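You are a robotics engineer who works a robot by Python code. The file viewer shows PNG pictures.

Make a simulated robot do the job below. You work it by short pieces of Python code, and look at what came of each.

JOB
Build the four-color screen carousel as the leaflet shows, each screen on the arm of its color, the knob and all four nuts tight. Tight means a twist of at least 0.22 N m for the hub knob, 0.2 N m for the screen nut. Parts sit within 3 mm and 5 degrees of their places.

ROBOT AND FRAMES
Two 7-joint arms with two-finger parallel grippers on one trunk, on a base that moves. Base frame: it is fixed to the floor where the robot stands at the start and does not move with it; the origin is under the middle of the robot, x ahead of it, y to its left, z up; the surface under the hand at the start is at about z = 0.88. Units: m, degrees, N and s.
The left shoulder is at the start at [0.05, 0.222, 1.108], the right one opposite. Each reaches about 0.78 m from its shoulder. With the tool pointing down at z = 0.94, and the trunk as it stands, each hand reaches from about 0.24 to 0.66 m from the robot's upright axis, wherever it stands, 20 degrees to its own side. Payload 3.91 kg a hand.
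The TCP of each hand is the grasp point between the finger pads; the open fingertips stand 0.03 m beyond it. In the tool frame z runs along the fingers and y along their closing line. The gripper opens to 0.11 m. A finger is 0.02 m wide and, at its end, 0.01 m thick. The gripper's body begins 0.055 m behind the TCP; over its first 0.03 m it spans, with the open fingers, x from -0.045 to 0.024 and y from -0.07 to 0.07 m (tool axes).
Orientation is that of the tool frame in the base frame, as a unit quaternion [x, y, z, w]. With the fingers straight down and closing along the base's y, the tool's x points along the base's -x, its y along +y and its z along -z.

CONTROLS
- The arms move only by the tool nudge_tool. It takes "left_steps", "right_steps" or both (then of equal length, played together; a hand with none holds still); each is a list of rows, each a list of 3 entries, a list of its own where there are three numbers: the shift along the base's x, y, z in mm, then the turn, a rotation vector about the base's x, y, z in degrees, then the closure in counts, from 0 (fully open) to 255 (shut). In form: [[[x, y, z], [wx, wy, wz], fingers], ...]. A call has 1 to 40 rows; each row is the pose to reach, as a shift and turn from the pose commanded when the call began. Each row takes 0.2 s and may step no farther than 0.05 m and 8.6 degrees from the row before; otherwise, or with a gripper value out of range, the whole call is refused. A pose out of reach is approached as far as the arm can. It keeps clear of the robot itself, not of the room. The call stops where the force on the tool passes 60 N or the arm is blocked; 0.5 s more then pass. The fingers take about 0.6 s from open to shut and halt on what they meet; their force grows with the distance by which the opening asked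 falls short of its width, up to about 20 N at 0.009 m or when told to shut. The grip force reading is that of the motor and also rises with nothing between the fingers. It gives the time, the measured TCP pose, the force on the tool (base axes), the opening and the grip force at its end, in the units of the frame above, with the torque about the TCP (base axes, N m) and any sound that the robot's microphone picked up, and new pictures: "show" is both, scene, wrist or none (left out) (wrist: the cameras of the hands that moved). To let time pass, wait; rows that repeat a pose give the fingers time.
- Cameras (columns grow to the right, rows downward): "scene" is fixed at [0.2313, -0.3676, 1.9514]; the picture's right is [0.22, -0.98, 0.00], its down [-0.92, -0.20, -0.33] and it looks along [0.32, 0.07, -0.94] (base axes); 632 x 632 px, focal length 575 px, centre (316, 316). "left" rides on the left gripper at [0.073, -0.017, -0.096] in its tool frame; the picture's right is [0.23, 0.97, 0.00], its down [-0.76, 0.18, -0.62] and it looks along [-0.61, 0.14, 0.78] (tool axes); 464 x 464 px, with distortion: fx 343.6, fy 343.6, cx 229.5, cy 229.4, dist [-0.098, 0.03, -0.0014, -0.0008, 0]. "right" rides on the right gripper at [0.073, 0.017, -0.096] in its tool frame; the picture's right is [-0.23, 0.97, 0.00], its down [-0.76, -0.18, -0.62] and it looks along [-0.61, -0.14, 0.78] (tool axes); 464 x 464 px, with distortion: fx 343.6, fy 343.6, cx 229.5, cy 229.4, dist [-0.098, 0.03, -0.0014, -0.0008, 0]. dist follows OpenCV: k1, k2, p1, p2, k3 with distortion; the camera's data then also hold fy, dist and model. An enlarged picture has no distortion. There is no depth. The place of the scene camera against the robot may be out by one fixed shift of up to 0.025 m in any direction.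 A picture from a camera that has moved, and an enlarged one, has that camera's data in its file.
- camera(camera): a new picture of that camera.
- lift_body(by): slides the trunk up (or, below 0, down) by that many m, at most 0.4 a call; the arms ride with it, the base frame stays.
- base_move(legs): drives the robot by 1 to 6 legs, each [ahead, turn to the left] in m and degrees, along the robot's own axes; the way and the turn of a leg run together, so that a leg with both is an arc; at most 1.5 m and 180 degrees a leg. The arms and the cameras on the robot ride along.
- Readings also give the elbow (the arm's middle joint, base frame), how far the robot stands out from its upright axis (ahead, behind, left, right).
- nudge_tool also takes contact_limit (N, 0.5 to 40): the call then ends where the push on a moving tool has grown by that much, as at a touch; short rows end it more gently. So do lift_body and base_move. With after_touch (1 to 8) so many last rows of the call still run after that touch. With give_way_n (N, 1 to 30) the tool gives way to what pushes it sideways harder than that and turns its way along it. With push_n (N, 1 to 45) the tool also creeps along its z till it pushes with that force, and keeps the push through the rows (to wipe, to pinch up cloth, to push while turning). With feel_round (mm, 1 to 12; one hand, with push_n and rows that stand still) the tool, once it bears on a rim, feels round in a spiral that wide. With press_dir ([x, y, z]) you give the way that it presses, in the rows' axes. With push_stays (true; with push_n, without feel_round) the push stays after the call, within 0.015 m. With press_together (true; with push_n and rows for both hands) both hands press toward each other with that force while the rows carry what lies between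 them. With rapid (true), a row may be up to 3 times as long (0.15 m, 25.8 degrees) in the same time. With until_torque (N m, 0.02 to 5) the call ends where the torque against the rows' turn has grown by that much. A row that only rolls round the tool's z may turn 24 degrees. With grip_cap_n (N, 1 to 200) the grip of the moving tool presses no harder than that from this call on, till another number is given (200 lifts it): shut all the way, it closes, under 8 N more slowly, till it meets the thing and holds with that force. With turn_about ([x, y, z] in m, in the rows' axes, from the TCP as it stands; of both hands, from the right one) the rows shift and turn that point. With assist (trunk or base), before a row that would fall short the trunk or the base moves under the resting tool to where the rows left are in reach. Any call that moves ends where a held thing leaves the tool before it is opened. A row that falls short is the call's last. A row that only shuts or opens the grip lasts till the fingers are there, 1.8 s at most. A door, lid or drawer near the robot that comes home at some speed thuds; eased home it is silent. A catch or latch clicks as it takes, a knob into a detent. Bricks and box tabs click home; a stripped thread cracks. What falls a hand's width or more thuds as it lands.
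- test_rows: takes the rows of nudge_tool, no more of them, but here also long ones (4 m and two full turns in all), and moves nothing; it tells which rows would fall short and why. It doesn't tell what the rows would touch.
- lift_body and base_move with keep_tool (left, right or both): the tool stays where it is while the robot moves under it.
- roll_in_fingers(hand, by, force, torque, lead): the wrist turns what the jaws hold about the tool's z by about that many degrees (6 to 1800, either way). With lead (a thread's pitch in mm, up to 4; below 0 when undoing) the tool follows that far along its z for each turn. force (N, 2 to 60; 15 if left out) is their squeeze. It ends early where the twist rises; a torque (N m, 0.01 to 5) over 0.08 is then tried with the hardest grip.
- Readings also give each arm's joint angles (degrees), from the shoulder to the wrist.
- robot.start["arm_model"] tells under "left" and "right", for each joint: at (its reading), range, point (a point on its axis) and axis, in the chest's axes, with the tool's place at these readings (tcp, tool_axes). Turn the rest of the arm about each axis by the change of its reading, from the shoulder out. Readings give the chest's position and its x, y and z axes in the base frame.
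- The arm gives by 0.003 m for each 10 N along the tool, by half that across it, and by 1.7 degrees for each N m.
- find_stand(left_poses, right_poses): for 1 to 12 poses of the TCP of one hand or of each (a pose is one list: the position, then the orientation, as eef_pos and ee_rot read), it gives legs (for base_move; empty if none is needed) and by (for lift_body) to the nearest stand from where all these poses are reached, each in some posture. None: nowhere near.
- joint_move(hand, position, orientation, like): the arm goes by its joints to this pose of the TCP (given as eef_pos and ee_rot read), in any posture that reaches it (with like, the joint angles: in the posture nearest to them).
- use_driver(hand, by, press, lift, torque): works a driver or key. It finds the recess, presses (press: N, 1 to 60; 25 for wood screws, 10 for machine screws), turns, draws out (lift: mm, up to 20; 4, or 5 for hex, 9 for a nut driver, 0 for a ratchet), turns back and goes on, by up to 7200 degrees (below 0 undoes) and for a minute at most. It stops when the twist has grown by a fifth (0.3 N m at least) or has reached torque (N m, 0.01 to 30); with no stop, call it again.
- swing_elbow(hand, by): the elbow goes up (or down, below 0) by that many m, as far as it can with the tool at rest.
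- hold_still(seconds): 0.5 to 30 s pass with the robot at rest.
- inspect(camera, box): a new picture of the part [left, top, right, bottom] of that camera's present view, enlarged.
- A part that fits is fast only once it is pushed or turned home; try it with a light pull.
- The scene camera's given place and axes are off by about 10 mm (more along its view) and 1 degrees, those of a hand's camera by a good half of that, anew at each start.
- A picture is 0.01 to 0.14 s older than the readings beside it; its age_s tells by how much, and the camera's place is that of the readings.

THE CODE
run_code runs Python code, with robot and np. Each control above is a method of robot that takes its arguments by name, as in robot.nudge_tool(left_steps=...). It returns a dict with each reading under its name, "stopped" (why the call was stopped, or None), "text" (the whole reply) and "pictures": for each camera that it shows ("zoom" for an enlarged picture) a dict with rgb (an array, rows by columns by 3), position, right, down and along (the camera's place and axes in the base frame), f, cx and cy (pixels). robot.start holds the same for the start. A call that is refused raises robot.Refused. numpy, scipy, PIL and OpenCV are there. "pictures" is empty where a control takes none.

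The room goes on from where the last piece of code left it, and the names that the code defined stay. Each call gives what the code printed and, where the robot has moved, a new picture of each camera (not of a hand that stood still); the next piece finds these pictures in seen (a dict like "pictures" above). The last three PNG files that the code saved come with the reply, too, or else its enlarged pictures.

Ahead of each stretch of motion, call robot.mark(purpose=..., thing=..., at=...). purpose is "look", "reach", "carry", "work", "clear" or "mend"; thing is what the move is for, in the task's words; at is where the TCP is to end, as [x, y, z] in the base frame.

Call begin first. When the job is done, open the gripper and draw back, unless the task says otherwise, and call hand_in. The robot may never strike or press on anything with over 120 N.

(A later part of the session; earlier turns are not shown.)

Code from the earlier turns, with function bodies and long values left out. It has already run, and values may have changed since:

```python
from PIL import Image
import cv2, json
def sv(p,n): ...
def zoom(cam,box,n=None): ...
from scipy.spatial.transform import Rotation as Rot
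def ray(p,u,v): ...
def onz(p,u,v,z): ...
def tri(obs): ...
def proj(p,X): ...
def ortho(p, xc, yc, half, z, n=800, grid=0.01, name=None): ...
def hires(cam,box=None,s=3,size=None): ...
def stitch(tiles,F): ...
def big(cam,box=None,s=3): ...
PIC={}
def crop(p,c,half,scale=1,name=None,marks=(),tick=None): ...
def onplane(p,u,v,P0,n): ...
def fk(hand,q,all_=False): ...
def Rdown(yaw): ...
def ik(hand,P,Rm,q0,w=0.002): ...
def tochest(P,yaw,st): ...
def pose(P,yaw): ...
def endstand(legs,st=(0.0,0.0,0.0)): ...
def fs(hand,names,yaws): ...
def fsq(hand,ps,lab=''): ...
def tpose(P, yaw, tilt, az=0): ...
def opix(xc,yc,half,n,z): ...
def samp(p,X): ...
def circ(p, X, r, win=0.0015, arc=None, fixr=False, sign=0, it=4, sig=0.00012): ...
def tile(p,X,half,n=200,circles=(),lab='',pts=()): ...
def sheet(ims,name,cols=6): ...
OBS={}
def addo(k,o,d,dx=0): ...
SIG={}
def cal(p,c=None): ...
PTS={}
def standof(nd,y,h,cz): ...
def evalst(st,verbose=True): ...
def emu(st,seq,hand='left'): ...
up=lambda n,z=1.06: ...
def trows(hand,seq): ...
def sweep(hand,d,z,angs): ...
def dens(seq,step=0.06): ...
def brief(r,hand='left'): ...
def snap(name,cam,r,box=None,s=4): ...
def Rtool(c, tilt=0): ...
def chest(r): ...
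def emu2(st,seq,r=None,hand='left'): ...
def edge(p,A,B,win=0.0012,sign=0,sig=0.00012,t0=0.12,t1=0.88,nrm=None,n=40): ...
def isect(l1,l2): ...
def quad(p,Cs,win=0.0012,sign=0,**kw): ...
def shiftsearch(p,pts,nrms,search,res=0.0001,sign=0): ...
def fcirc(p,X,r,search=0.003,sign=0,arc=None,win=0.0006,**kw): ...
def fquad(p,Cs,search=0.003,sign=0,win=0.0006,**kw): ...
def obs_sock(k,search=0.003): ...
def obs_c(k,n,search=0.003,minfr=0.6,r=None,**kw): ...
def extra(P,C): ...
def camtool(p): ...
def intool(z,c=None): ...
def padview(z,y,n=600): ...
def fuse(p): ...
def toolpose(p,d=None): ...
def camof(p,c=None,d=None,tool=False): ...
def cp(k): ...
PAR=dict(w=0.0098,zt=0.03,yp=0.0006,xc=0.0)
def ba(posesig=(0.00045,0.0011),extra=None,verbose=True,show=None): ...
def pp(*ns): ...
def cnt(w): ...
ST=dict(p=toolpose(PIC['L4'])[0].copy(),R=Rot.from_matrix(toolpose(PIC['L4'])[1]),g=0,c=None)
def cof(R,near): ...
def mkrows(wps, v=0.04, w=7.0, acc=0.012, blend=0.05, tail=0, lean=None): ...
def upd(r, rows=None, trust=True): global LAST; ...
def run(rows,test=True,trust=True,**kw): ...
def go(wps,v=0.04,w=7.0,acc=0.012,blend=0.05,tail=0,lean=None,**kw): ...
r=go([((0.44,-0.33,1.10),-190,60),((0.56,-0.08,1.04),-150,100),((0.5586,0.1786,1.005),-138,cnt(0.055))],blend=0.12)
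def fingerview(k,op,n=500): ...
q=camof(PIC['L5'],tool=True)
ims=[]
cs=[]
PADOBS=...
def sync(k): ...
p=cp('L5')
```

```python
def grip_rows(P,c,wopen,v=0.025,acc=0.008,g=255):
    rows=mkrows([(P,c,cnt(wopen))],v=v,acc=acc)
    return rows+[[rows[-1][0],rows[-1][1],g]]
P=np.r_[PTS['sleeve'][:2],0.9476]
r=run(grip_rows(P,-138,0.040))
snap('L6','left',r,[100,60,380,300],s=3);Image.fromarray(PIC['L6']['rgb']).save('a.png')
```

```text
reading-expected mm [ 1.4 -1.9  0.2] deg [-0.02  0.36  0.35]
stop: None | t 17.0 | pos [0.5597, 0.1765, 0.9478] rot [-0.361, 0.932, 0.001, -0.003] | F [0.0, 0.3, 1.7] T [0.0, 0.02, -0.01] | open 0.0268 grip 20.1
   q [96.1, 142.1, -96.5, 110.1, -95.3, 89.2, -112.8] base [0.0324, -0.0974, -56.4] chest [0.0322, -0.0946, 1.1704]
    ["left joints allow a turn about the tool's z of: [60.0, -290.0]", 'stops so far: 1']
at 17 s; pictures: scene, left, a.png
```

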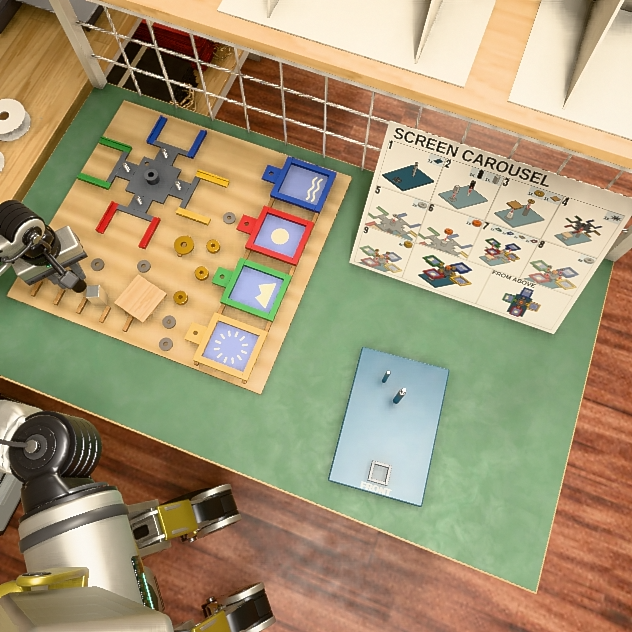

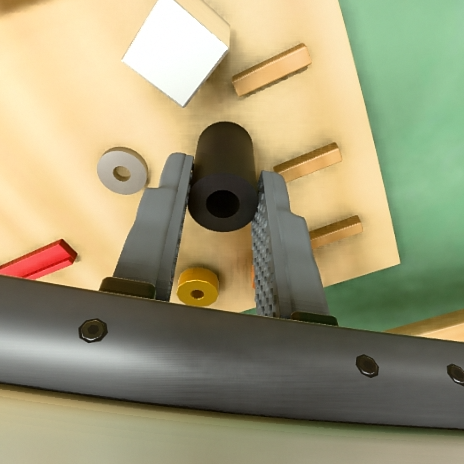

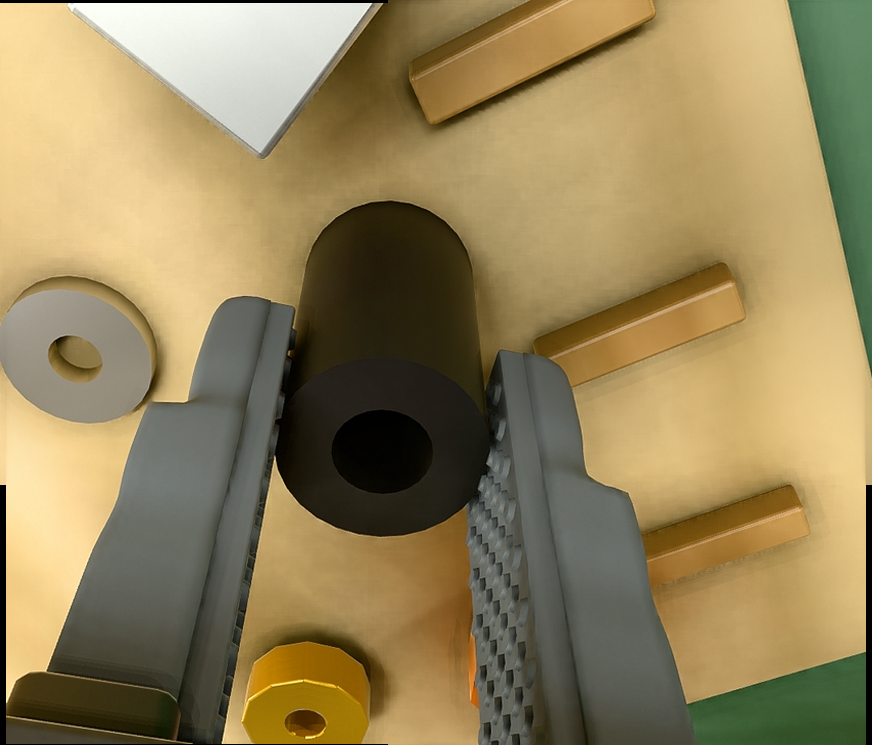

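```python
FL=np.diag([1.,-1,-1])
def vcam(k):
    # camera in the hand's upright frame: x to the camera's side, z up, origin at the TCP
    fuse(PIC[k]);q=camof(PIC[k],tool=True)
    for a in('position','right','down','along'): q[a]=FL@q[a]
    return q
def v2w(k,X):
    P,R=toolpose(PIC[k]);return P+R@FL@np.array(X)
def w2v(k,X):
    P,R=toolpose(PIC[k]);return FL@R.T@(np.array(X)-P)
def circ3(p,X,r,search=0.003,**kw):
    C,rr,fr,rms=fcirc(p,X,r,search,win=0.0008,**kw)
    return p['position']+(C-p['position'])*r/rr,round(fr,2),C,rr
q=vcam('L6')
a=circ3(q,[0,0,-0.0135],0.014,arc=[(-60,60),(120,240)]);print(a)
b=circ(q,a[0],0.0066,win=0.0006);print(b)
print(fcirc(q,a[0]-[0,0,0.05],0.014,0.002,arc=[(-50,50)],fixr=True))
for n in ['w1','n1']: obs_c('L6',n,0.004)
sd=ba(extra=extra,show=1);print(toolpose(PIC['L6']),v2w('L6',a[0]),PTS['sleeve'])
sheet([tile(q,a[0],0.02,300,[(a[0],0.014)])],'a.png')
```

```text
(array([ 0.0001, -0.    , -0.014 ]), np.float64(0.56), array([ 0.0004,  0.    , -0.0135]), np.float64(0.013939179908065105))
(array([ 0.0001, -0.    , -0.014 ]), np.float64(0.0065899209211355576), np.float64(1.0), 1.9993996134643396e-05)
(array([-0.   ,  0.   , -0.064]), 0.014, np.float64(1.0), 2.2216393174892612e-05)
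scene [-7.61 -1.99 10.43] [-0.422  0.649  0.601] sd [1.62 1.94 1.79] [0.097 0.083 0.06 ]
left [ 4.22 -0.68 -1.21] [-0.42  -0.635  0.093] sd [0.26 1.   1.29] [0.075 0.079 0.052]
{'w': 9.66, 'zt': 30.47, 'yp': 0.57, 'xc': -0.2} [0.1  1.54 0.24 0.3 ]
pad [-0.7  0.  -0.3 -0.9  0.4 -0.2  0.5  0.   1.5  0.8 -0.7 -0.  -0.3 -0.1 -0.7  0.  -0.3 -0.9  0.4 -0.2  0.5  0.   1.5  0.8 -0.7 -0.  -0.3 -0.1]
L6 2 med 0.19 max 0.2 n1 [-0.28  0.51  0.23] [-0.003 -0.001  0.048]
(array([0.5586, 0.1779, 0.9479]), array([[-0.7394, -0.6732, -0.0058],
       [-0.6732,  0.7394, -0.0008],
       [ 0.0049,  0.0033, -1.    ]])) [0.5584 0.1779 0.9339] [0.5586 0.1781 0.9339]
at 17 s; pictures: a.png
```

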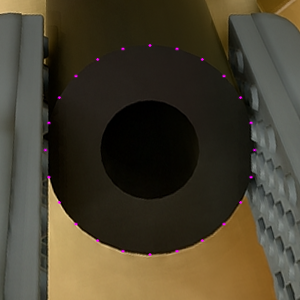

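```python
sync('L6')
robot.mark(purpose='carry',thing='black sleeve onto the axle',at=[0.460,-0.471,0.954])
AX=PTS['axle'].copy()
r=go([((0.5586,0.178,1.035),-138,255),((0.56,-0.15,1.065),-138,255),((AX[0]+0.01,AX[1]+0.04,1.075),-138,255),((AX[0],AX[1],1.060),-138,255)],blend=0.06)
snap('L7','left',r,[0,0,464,300],s=3);Image.fromarray(PIC['L7']['rgb']).save('a.png')
```

```text
sync mm [-0.05 -0.01  0.23] tilt deg [-0.34 -0.05]
rows 22
   reading-expected mm [-0.3 -2.  -1.1] deg [ 0.16 -0.43 -0.16]
stop: None | t 21.8 | pos [0.4598, -0.4731, 1.0589] rot [-0.357, 0.934, 0.0, 0.004] | F [-0.3, 0.3, -0.7] T [0.0, -0.01, -0.01] | open 0.0268 grip 19.9
   q [95.5, 23.8, -83.4, 66.0, -89.4, 100.2, -39.0] base [0.0324, -0.0974, -56.4] chest [0.0326, -0.0939, 1.1675]
    ["left joints allow a turn about the tool's z of: [130.0, -210.0]", 'stops so far: 1']
at 22 s; pictures: scene, left, a.png
```

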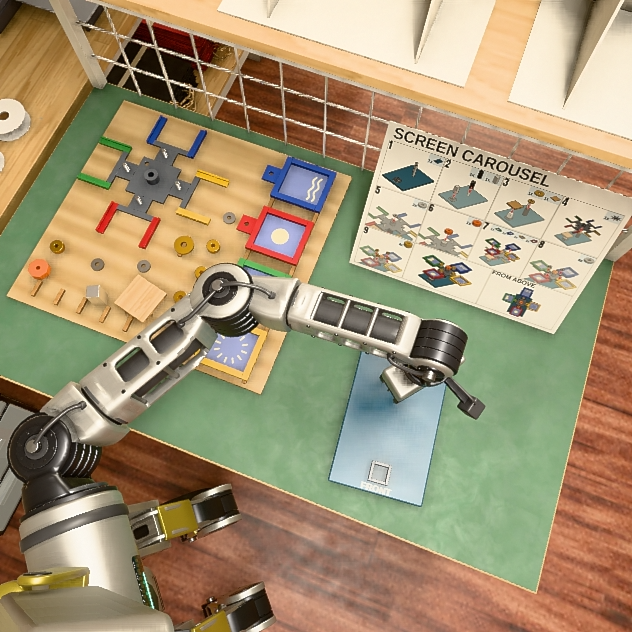

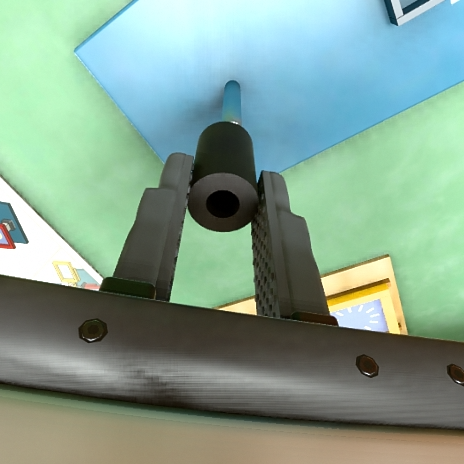

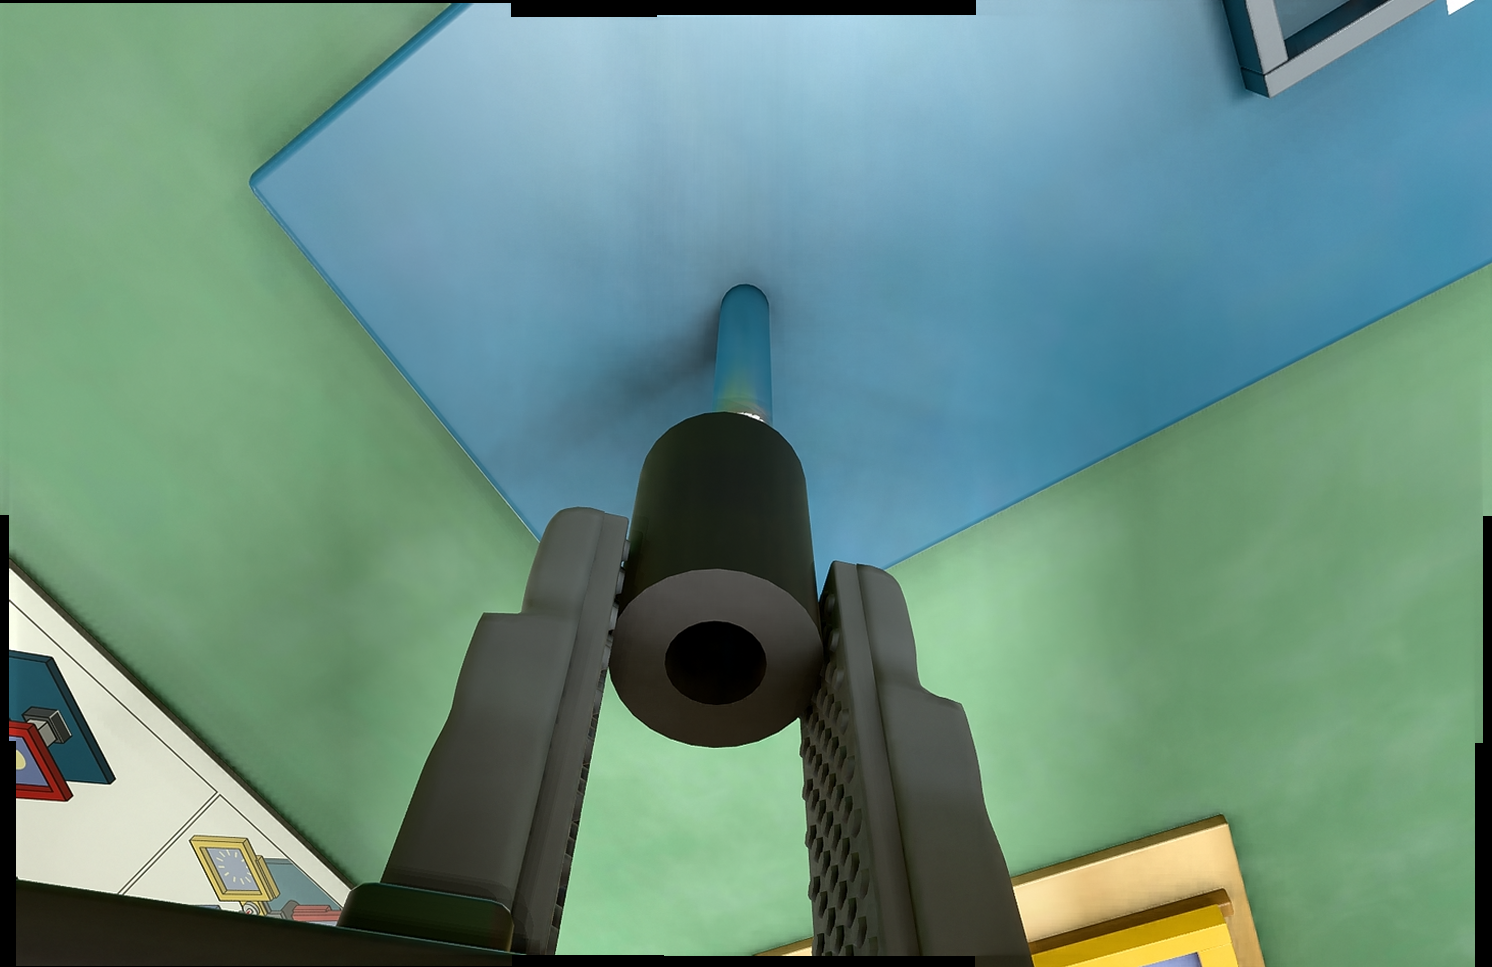

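```python
def camdir(p,X):
    d=p['position']-X;return np.degrees(np.arctan2(d[1],d[0]))
def obs_foot(k,n='axfoot',r=0.006,span=75,search=0.003):
    p=cp(k);a=camdir(p,PTS[n]);C,rr,fr,rms=fcirc(p,PTS[n],r,search,arc=[(a-span,a+span)],fixr=True)
    OBS[(k,n)]=proj(p,C);SIG[(k,n)]=0.6
    return tile(p,C,0.012,240,[(C,rr)],'%s %s %.2f'%(k,n,fr))
ims=[obs_foot(k) for k in ['L7','L4','L3','R0','S0']]
p=cp('L7');ims+=[tile(p,PTS[n],0.008,240,pts=[PTS[n]],lab=n) for n in ['b2','s1']]
sheet(ims,'a.png',4)
```

```text
at 22 s; pictures: a.png
```

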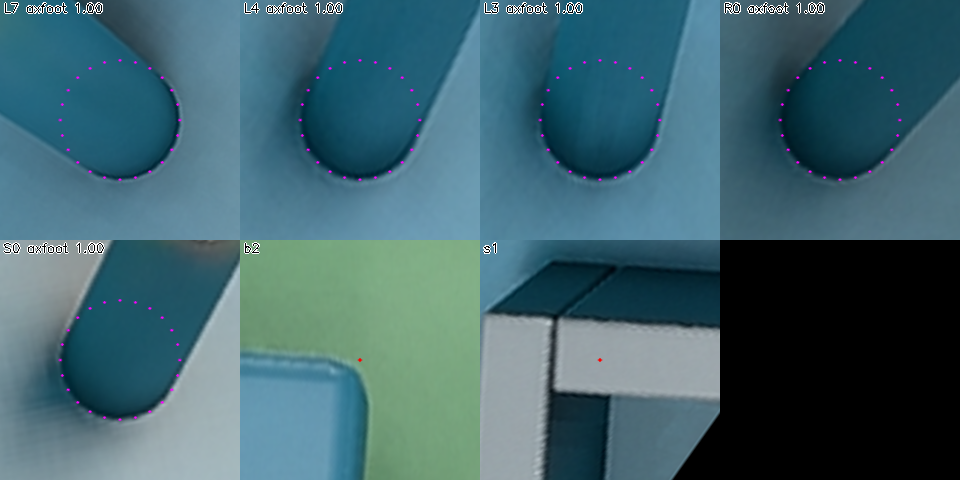

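```python
def addtile(k,n,half,N,c,r_,sig=1.2,at=None):
    P=PTS[n] if at is None else at;OBS[(k,n)]=proj(cp(k),opix(P[0],P[1],half,N,P[2])(c,r_));SIG[(k,n)]=sig
addtile('L7','b2',0.008,240,97,136);addtile('L7','s1',0.008,240,73,152)
print('before',w2v('L7',PTS['axle']),w2v('L7',onz(cp('L7'),*OBS[('L7','axfoot')],PTS['axfoot'][2])))
sd=ba(extra=extra);pp('axle','axfoot','sleeve','w1','s1')
print(toolpose(PIC['L7']),w2v('L7',PTS['axle']),w2v('L7',PTS['axfoot']))
q=vcam('L7');print(circ3(q,[0,0,-0.014],0.0066),fcirc(q,np.array([0,0,-0.064]),0.014,0.002,arc=[(-50,50)],fixr=True))
```

```text
before [-0.0007 -0.001  -0.0719] [-0.0007 -0.0038 -0.1697]
scene [-8.29 -0.76 11.65] [-0.411  0.654  0.685] sd [1.49 1.67 1.65] [0.085 0.078 0.043]
left [ 4.3  -0.91 -1.63] [-0.409 -0.646  0.131] sd [0.23 1.   1.26] [0.064 0.066 0.046]
{'w': 9.7, 'zt': 30.81, 'yp': 0.76, 'xc': -0.04} [0.1  1.55 0.22 0.27]
pad [-0.5  0.5 -0.1 -0.4  0.1 -0.5  0.2 -0.3  0.8  0.9 -0.3 -0.   0.2 -0.1 -0.5  0.5 -0.1 -0.4  0.1 -0.5  0.2 -0.3  0.8  0.9 -0.3 -0.   0.2 -0.1]
L0 22 med 0.21 max 1.7 q2 [ 0.4   0.09 -0.39] [-0.023 -0.003  0.055]
R0 12 med 0.45 max 1.3 s4 [-0.   -0.01 -0.02] [0.002 0.009 0.016]
S0 34 med 0.16 max 2.2 q2
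L1 7 med 0.50 max 1.2 s4 [-0.04 -0.45  0.27] [-0.047 -0.02  -0.008]
S1 11 med 0.63 max 1.3 b4
L2 7 med 0.48 max 1.4 s4 [ 0.36 -0.09  0.35] [-0.015 -0.07   0.041]
L3 10 med 0.48 max 1.6 pin [-0.38  0.74 -0.12] [ 0.068  0.055 -0.007]
L4 10 med 0.47 max 1.0 b4 [-0.16 -0.1  -0.14] [ 0.009  0.012 -0.073]
L5 5 med 0.17 max 0.3 n1 [ 0.02 -0.34 -0.09] [ 0.016  0.009 -0.17 ]
S2 7 med 0.05 max 0.2 w2
L6 2 med 0.16 max 0.2 n1 [-0.39  0.51  0.29] [ 0.005 -0.001  0.04 ]
L7 3 med 0.46 max 1.2 s1 [ 0.18 -0.25 -0.19] [-0.013 -0.022  0.044]
axle [ 0.4584 -0.4701  0.9883] [0.5 0.3 1.6]
axfoot [ 0.4585 -0.47    0.8911] [0.5 0.4 1.7]
sleeve [0.5581 0.1777 0.9343] [0.5 0.5 1.7]
w1 [0.6087 0.1565 0.889 ] [0.5 0.4 1.6]
s1 [ 0.3384 -0.4498  0.9044] [0.4 0.3 1.7]
(array([ 0.4599, -0.4727,  1.0583]), array([[-0.7451, -0.6669,  0.0079],
       [-0.6669,  0.7452,  0.0015],
       [-0.0069, -0.0042, -1.    ]])) [-0.0002 -0.0032 -0.0699] [ 0.0004 -0.0036 -0.1672]
(array([ 0.0003, -0.    , -0.014 ]), np.float64(1.0), array([ 0.0003, -0.    , -0.014 ]), np.float64(0.0065999828170198215)) (array([ 0.0002,  0.    , -0.064 ]), 0.014, np.float64(1.0), 2.1973283857012085e-05)
at 22 s; pictures: none, as the robot has not moved
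```

```python
sync('L7')
AX=PTS['axle'].copy();cdir=np.array([np.cos(np.radians(-138)),np.sin(np.radians(-138))])
xy=AX[:2]-0.0002*cdir
rows=mkrows([((xy[0],xy[1],1.0555),-138,255)],v=0.004,acc=0.004)
d0=np.array(rows[-1][0]);zend=0.8911+0.064-0.0015
for z in np.r_[np.linspace(1.0555,0.958,14)[1:],0.956,0.9545,zend]: rows.append([[d0[0],d0[1],round((z-ST['p'][2])*1000,2)],rows[-1][1],255])
r=run(rows,contact_limit=5)
snap('L8','left',r,[100,60,380,300],s=3);Image.fromarray(PIC['L8']['rgb']).save('a.png')
```

```text
sync mm [-0.05 -0.38 -1.07] tilt deg [0.45 0.09]
   reading-expected mm [-0.1  0.   1.5] deg [-0.11 -0.04 -0.16]
stop: None | t 27.0 | pos [0.4585, -0.4699, 0.9551] rot [-0.357, 0.934, -0.001, 0.0] | F [1.2, 1.3, 1.0] T [0.04, 0.0, -0.05] | open 0.0268 grip 19.7
   q [85.5, 25.6, -86.8, 69.3, -94.3, 89.7, -38.0] base [0.0324, -0.0974, -56.4] chest [0.0327, -0.0937, 1.1675]
    ["left joints allow a turn about the tool's z of: [130.0, -210.0]", 'stops so far: 1']
at 27 s; pictures: scene, left, a.png
```

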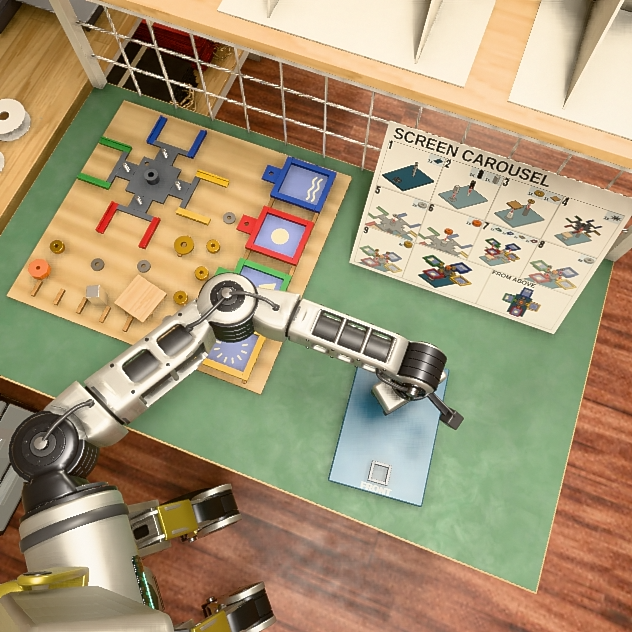

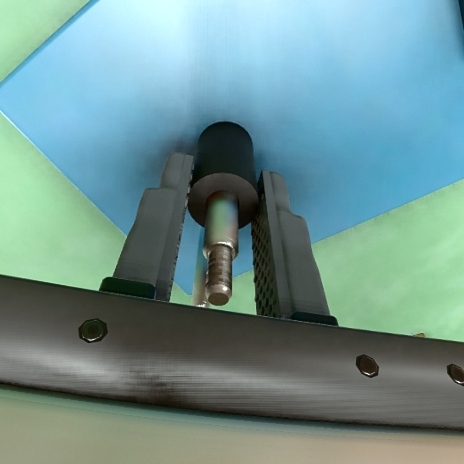

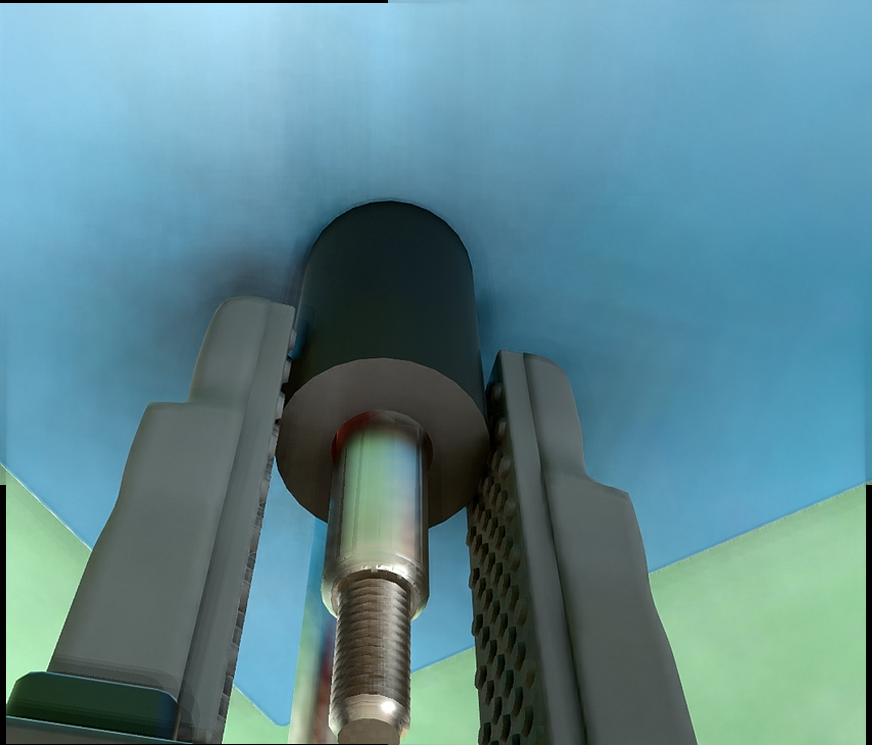

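```python
snap('L8','left',r,[0,20,380,320],s=3)
ims=[obs_c('L8','axle',0.002,arc=[(130,310)],minfr=0.5)]
p=cp('L8');ims+=[tile(p,PTS[n],0.008,200,pts=[PTS[n]],lab=n) for n in ['b2','b1']]
sheet(ims,'a.png');print(w2v('L8',PTS['axle']))
```

```text
[ 0.0004 -0.      0.0337]
at 27 s; pictures: a.png
```

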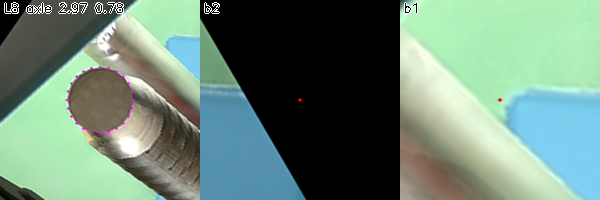

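```python
sd=ba(extra=extra,show=1);pp('axle','axfoot');sync('L8')
PO=np.mean([PTS['p%d'%i] for i in(1,2,3,4)],0)
def yawof(Cs):
    d=(Cs[0]-Cs[3])+(Cs[1]-Cs[2]);e=(Cs[0]-Cs[1])+(Cs[3]-Cs[2]);d=d[:2]/np.linalg.norm(d[:2])+np.array([e[1],-e[0]])/np.linalg.norm(e[:2]);return np.degrees(np.arctan2(d[1],d[0]))
ypost=yawof([PTS['p%d'%i] for i in(1,2,3,4)]);ysock=yawof([PTS['s%d'%i] for i in(1,2,3,4)]);print(PO,ypost,ysock)
def release_go(wopen,wps,**kw):
    g=cnt(wopen);ST['g']=g
    rows=[[[0,0,0],[0,0,0],g]]+mkrows([(p,c,g if gg is None else gg) for p,c,gg in wps],**kw);print('rows',len(rows))
    return run(rows)
robot.mark(purpose='clear',thing='black sleeve',at=[ST['p'][0],ST['p'][1],1.04])
r=release_go(0.045,[((ST['p'][0],ST['p'][1],1.035),-138,None)])
robot.mark(purpose='reach',thing='grey post',at=[PO[0],PO[1],0.947])
r=go([((0.48,-0.43,1.055),-140,cnt(0.05)),((0.56,-0.1,1.04),-158,cnt(0.05)),((PO[0],PO[1],0.995),ypost-180,cnt(0.05))],blend=0.1)
snap('L9','left',r,[0,0,464,300],s=3);Image.fromarray(PIC['L9']['rgb']).save('a.png')
```

```text
scene [-8.26 -0.93 11.55] [-0.418  0.655  0.685] sd [1.49 1.61 1.63] [0.084 0.078 0.04 ]
left [ 4.32 -0.87 -1.61] [-0.402 -0.653  0.129] sd [0.23 0.99 1.26] [0.058 0.064 0.045]
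{'w': 9.7, 'zt': 30.77, 'yp': 0.75, 'xc': -0.05} [0.1  1.54 0.21 0.27]
pad [-0.4  0.5 -0.1 -0.4  0.2 -0.5  0.2 -0.3  0.8  0.9 -0.3 -0.   0.2 -0.1 -0.4  0.5 -0.1 -0.4  0.2 -0.5  0.2 -0.3  0.8  0.9 -0.3 -0.   0.2 -0.1]
L8 1 med 0.02 max 0.0 axle [-0.    0.09  0.08] [-0.001 -0.    -0.   ]
axle [ 0.4585 -0.4702  0.9882] [0.4 0.3 1.6]
axfoot [ 0.4585 -0.4701  0.8909] [0.4 0.3 1.6]
sync mm [0.2  0.15 0.23] tilt deg [-0.03 -0.08]
[0.5384 0.1251 0.933 ] 14.605616064785963 -3.5920510080232724
rows 6
   reading-expected mm [-1.7 -0.1  1.6] deg [-0.11 -0.04 -0.16]
stop: None | t 28.9 | pos [0.457, -0.4699, 1.0366] rot [-0.357, 0.934, -0.001, 0.0] | F [-0.5, -0.6, -1.1] T [0.05, -0.03, 0.02] | open 0.0453 grip 0.1
   q [93.1, 24.8, -83.6, 68.0, -90.3, 98.1, -38.3] base [0.0324, -0.0974, -56.4] chest [0.0325, -0.094, 1.1675]
    ["left joints allow a turn about the tool's z of: [130.0, -210.0]", 'stops so far: 1']
rows 19
   reading-expected mm [-1.  -0.4 -2. ] deg [-0.11 -0.01  0.1 ]
stop: None | t 33.3 | pos [0.5374, 0.1247, 0.993] rot [-0.128, 0.992, -0.001, 0.0] | F [0.2, 0.0, -0.6] T [0.03, 0.04, 0.02] | open 0.0505 grip 0.1
   q [92.7, 140.9, -86.5, 121.0, -89.0, 95.6, -128.5] base [0.0324, -0.0974, -56.4] chest [0.0334, -0.0945, 1.1653]
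    ["left joints allow a turn about the tool's z of: [40.0, -300.0]", 'stops so far: 1']
at 33 s; pictures: scene, left, a.png
```

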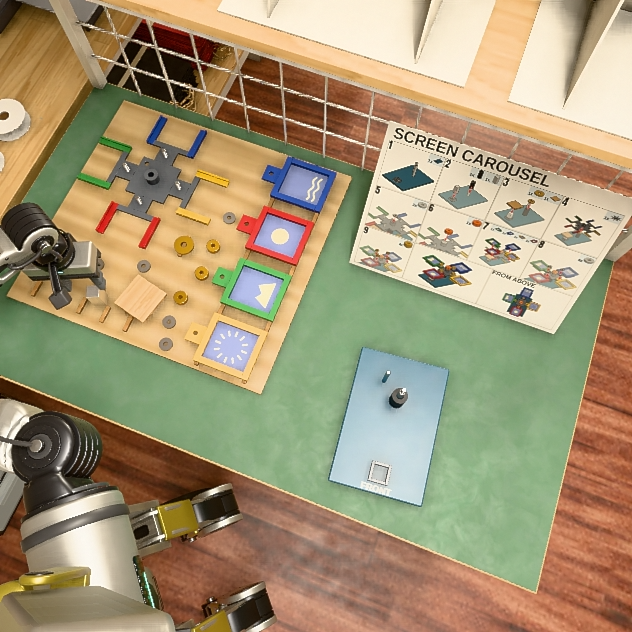

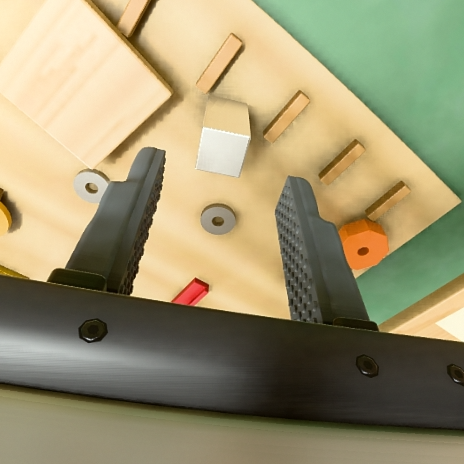

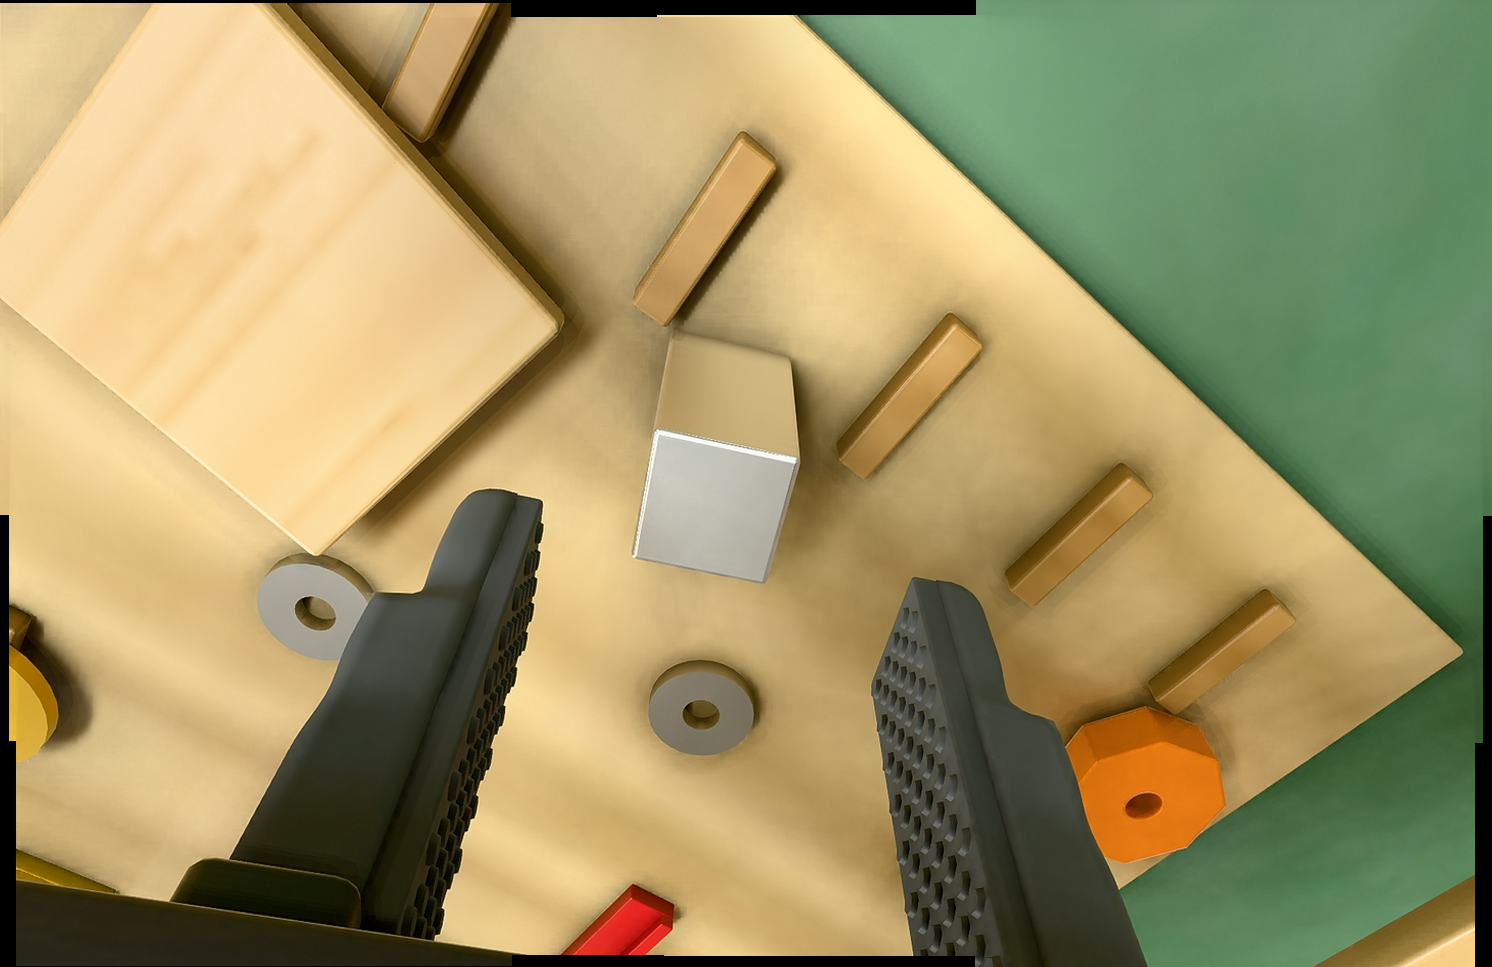

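```python
ims=[obs_c('L9',n,0.003) for n in ['w1','w2','knob']]
sd=ba(extra=extra,show=1);sync('L9')
p=cp('L9');Cs=[PTS['p%d'%i] for i in(1,2,3,4)]
ims=[tile(p,np.mean(Cs,0),0.02,500,pts=Cs)]
Q=[PTS['q%d'%i] for i in(1,2,3,4)];ims.append(tile(p,np.mean(Q,0),0.06,500,pts=Q))
sheet(ims,'a.png');pp('knob','w2')
print([np.linalg.norm(Cs[i]-Cs[i-1]) for i in range(4)],[np.linalg.norm(Q[i]-Q[i-1]) for i in range(4)],np.mean(Q,0),yawof(Q))
```

```text
scene [-8.36 -0.92 12.26] [-0.43   0.665  0.694] sd [1.48 1.59 1.64] [0.082 0.076 0.038]
left [ 4.31 -1.11 -1.23] [-0.398 -0.646  0.105] sd [0.22 0.99 1.26] [0.058 0.063 0.043]
{'w': 9.69, 'zt': 31.16, 'yp': 0.72, 'xc': -0.05} [0.1  1.56 0.21 0.27]
pad [-0.5  0.3 -0.1 -0.6  0.1 -0.3  0.2 -0.1  0.9  0.8 -0.4  0.1  0.1 -0.  -0.5  0.3 -0.1 -0.6  0.1 -0.3  0.2 -0.1  0.9  0.8 -0.4  0.1  0.1 -0. ]
L9 3 med 0.43 max 0.6 w2 [0.05 0.51 0.17] [-0.032 -0.02   0.146]
sync mm [-1.43  1.41  0.32] tilt deg [-0.06 -0.05]
knob [0.5719 0.2582 0.9054] [0.5 0.8 1.7]
w2 [0.6242 0.0651 0.8885] [0.4 0.3 1.6]
[np.float64(0.02325538740804524), np.float64(0.023347508911600305), np.float64(0.02291501359934757), np.float64(0.023113665521248467)] [np.float64(0.07080155648966151), np.float64(0.07155187394030381), np.float64(0.07076808461911092), np.float64(0.07109098426559535)] [0.5527 0.0443 0.9036] -22.079932839506885
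at 33 s; pictures: a.png
```

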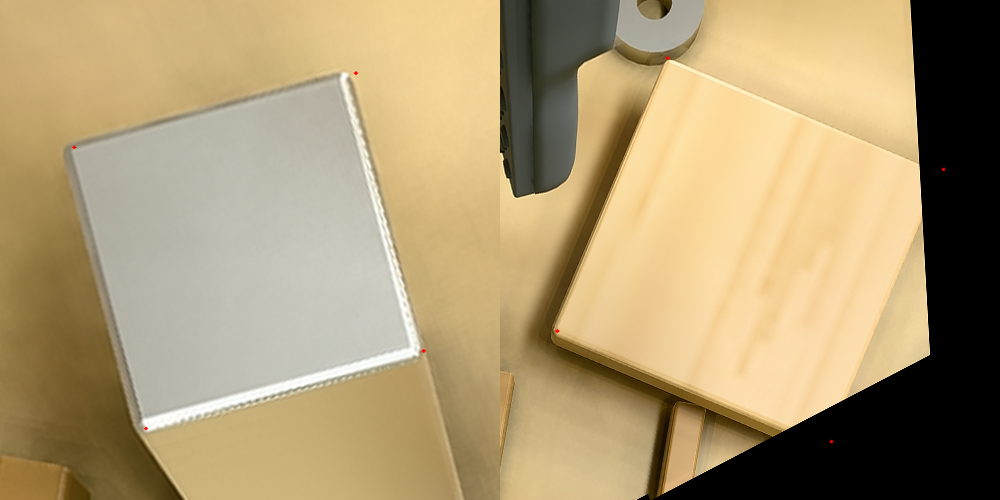

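```python
PO=np.mean(Cs,0)+[0.0001,0.0006,0]
r=run(grip_rows(np.r_[PO[:2],0.9468],15.3-180,0.036))
snap('L10','left',r,[100,60,380,300],s=3)
q=vcam('L10');sheet([tile(q,[0,0,-0.0135],0.025,600,pts=[(a*0.011,b*0.011) for a in(-1,1) for b in(-1,1)]),tile(q,[0,0,-0.063],0.025,600,pts=[(a*0.012,b*0.012) for a in(-1,1) for b in(-1,1)])],'a.png')
```

```text
reading-expected mm [ 1.1 -2.   0.3] deg [ 0.14 -0.21  0.1 ]
stop: None | t 35.2 | pos [0.5397, 0.1236, 0.9471] rot [-0.134, 0.991, 0.001, 0.002] | F [0.9, 0.5, 0.0] T [0.01, -0.04, -0.02] | open 0.0232 grip 20.6
   q [95.7, 140.9, -97.8, 120.4, -96.2, 88.4, -127.9] base [0.0324, -0.0974, -56.4] chest [0.0322, -0.0937, 1.1699]
    ["left joints allow a turn about the tool's z of: [40.0, -300.0]", 'stops so far: 1']
at 35 s; pictures: scene, left, a.png
```

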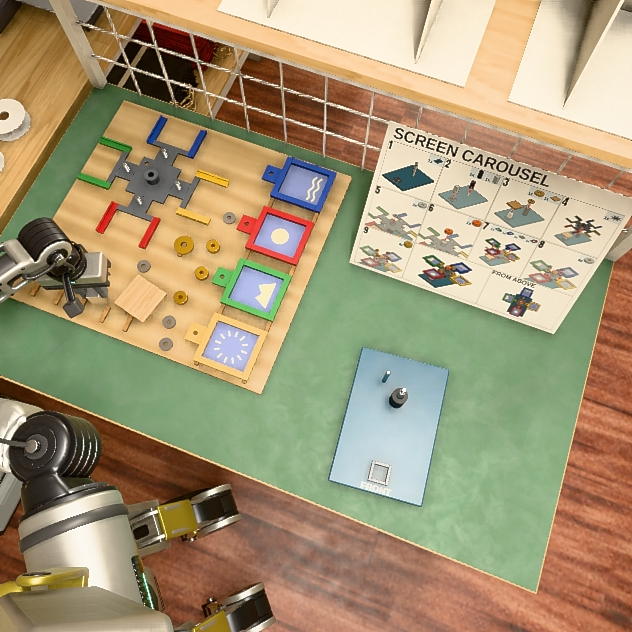

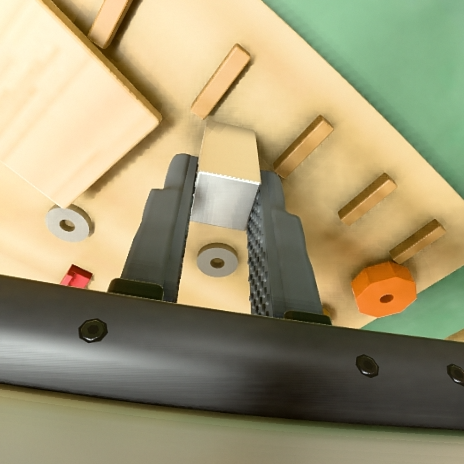

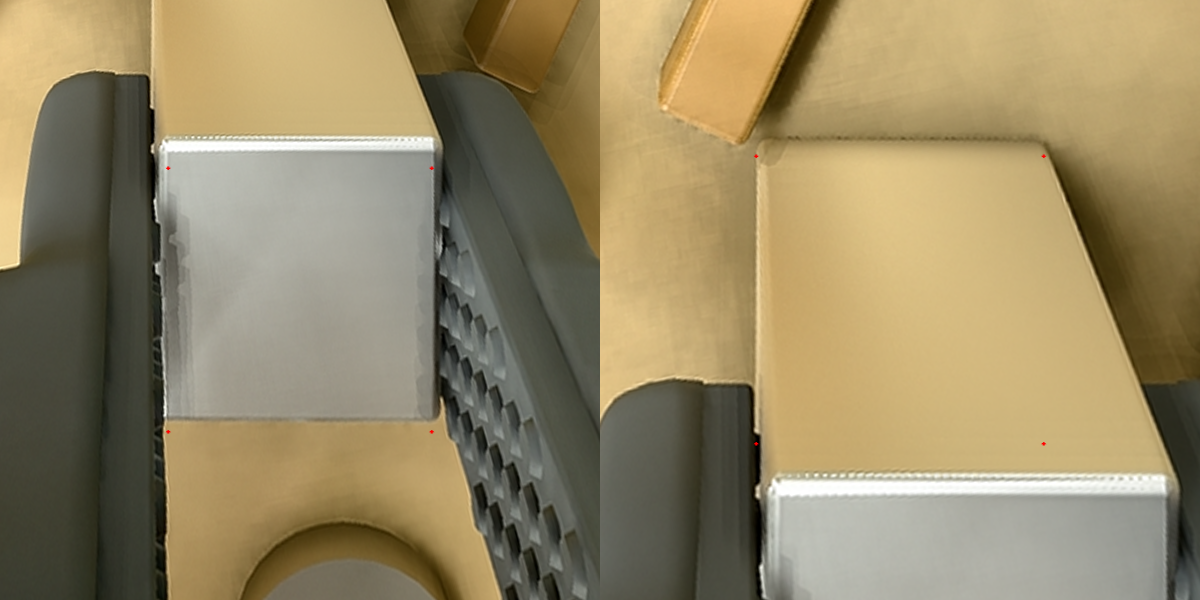

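```python
for n in ['w1']: obs_c('L10',n,0.003)
sd=ba(extra=extra,show=1,verbose=False);sync('L10')
SK=np.mean([PTS['s%d'%i] for i in(1,2,3,4)],0);ysock=yawof([PTS['s%d'%i] for i in(1,2,3,4)]);print(SK,ysock)
def Rz(c): return Rot.from_euler('z',c,degrees=True).as_matrix()
def tcpfor(X,off,c): return np.array(X,float)-Rz(c)@np.array(off,float)
c=ysock-180
Pt=tcpfor(SK+[0,0,0.010],[0.0014,0,-0.063],c);print(Pt)
robot.mark(purpose='carry',thing='grey post into its socket',at=[Pt[0],Pt[1],0.954])
r=go([((ST['p'][0],ST['p'][1],1.01),ST['c'],255),((0.53,-0.12,1.03),-172,255),((Pt[0]+0.015,Pt[1]+0.04,1.01),c,255),(Pt,c,255)],blend=0.08)
snap('L11','left',r,[0,0,464,300],s=3);Image.fromarray(PIC['L11']['rgb']).save('a.png')
```

```text
sync mm [ 0.75  0.   -0.13] tilt deg [0.24 0.14]
[ 0.3247 -0.4617  0.9039] -3.6036168811476608
[ 0.3261 -0.4618  0.9769]
rows 21
   reading-expected mm [ 0.7 -2.2  1.3] deg [ 0.23  0.11 -0.07]
stop: None | t 39.9 | pos [0.3268, -0.464, 0.9782] rot [0.032, 0.999, 0.002, -0.001] | F [0.3, 0.3, -1.5] T [-0.02, -0.02, 0.03] | open 0.0232 grip 20.2
   q [88.1, 18.4, -87.1, 84.9, -91.9, 92.4, -60.7] base [0.0324, -0.0974, -56.4] chest [0.0317, -0.094, 1.1651]
    ["left joints allow a turn about the tool's z of: [110.0, -230.0]", 'stops so far: 1']
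at 40 s; pictures: scene, left, a.png
```

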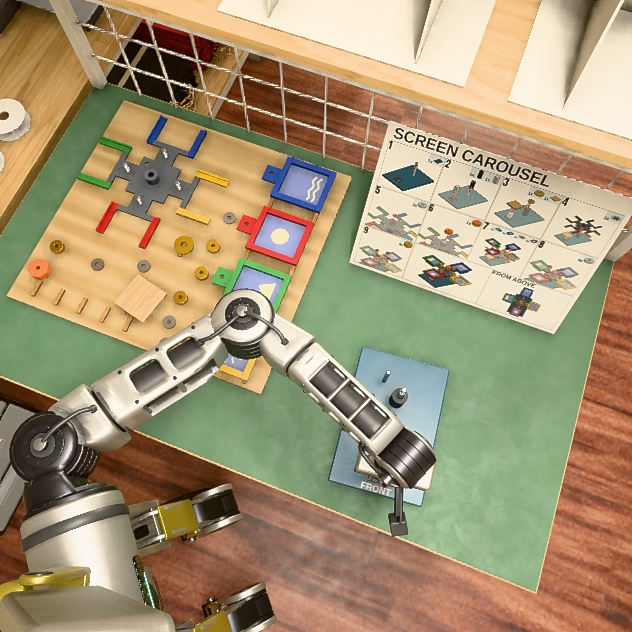

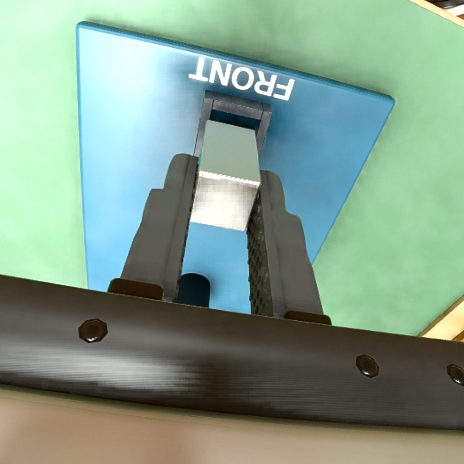

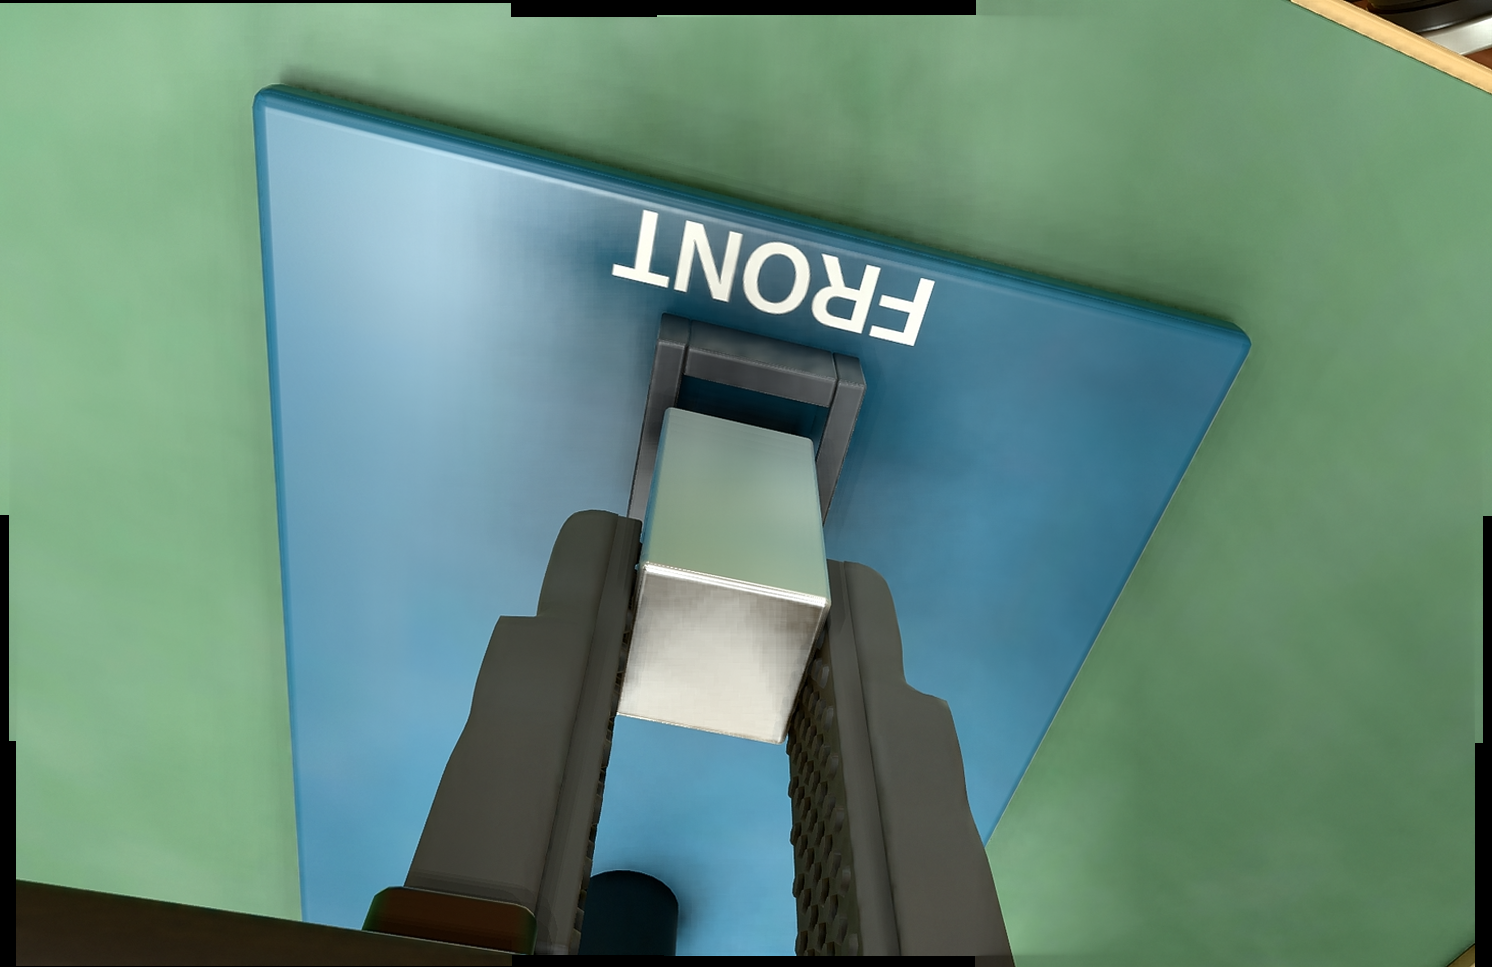

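```python
p=cp('L11')
ims=[tile(p,PTS[n],0.008,300,pts=[PTS[n]],lab=n) for n in ['b3','b4','s3','s4']]
ims[2:]=[np.clip((i/255.)**0.6*255,0,255).astype(np.uint8) for i in ims[2:]]
sheet(ims,'a.png')
q=vcam('L11');zs=w2v('L11',SK);print(zs)
sheet([np.clip((tile(q,[0,0,zs[2]],0.025,600,pts=[w2v('L11',PTS['s%d'%i]) for i in(1,2,3,4)])/255.)**0.6*255,0,255).astype(np.uint8),tile(q,[0,0,-0.063],0.025,600,pts=[(a*0.012+0.0014,b*0.012) for a in(-1,1) for b in(-1,1)])],'b.png')
```

```text
[ 0.0018 -0.0012 -0.074 ]
at 40 s; pictures: a.png, b.png
```

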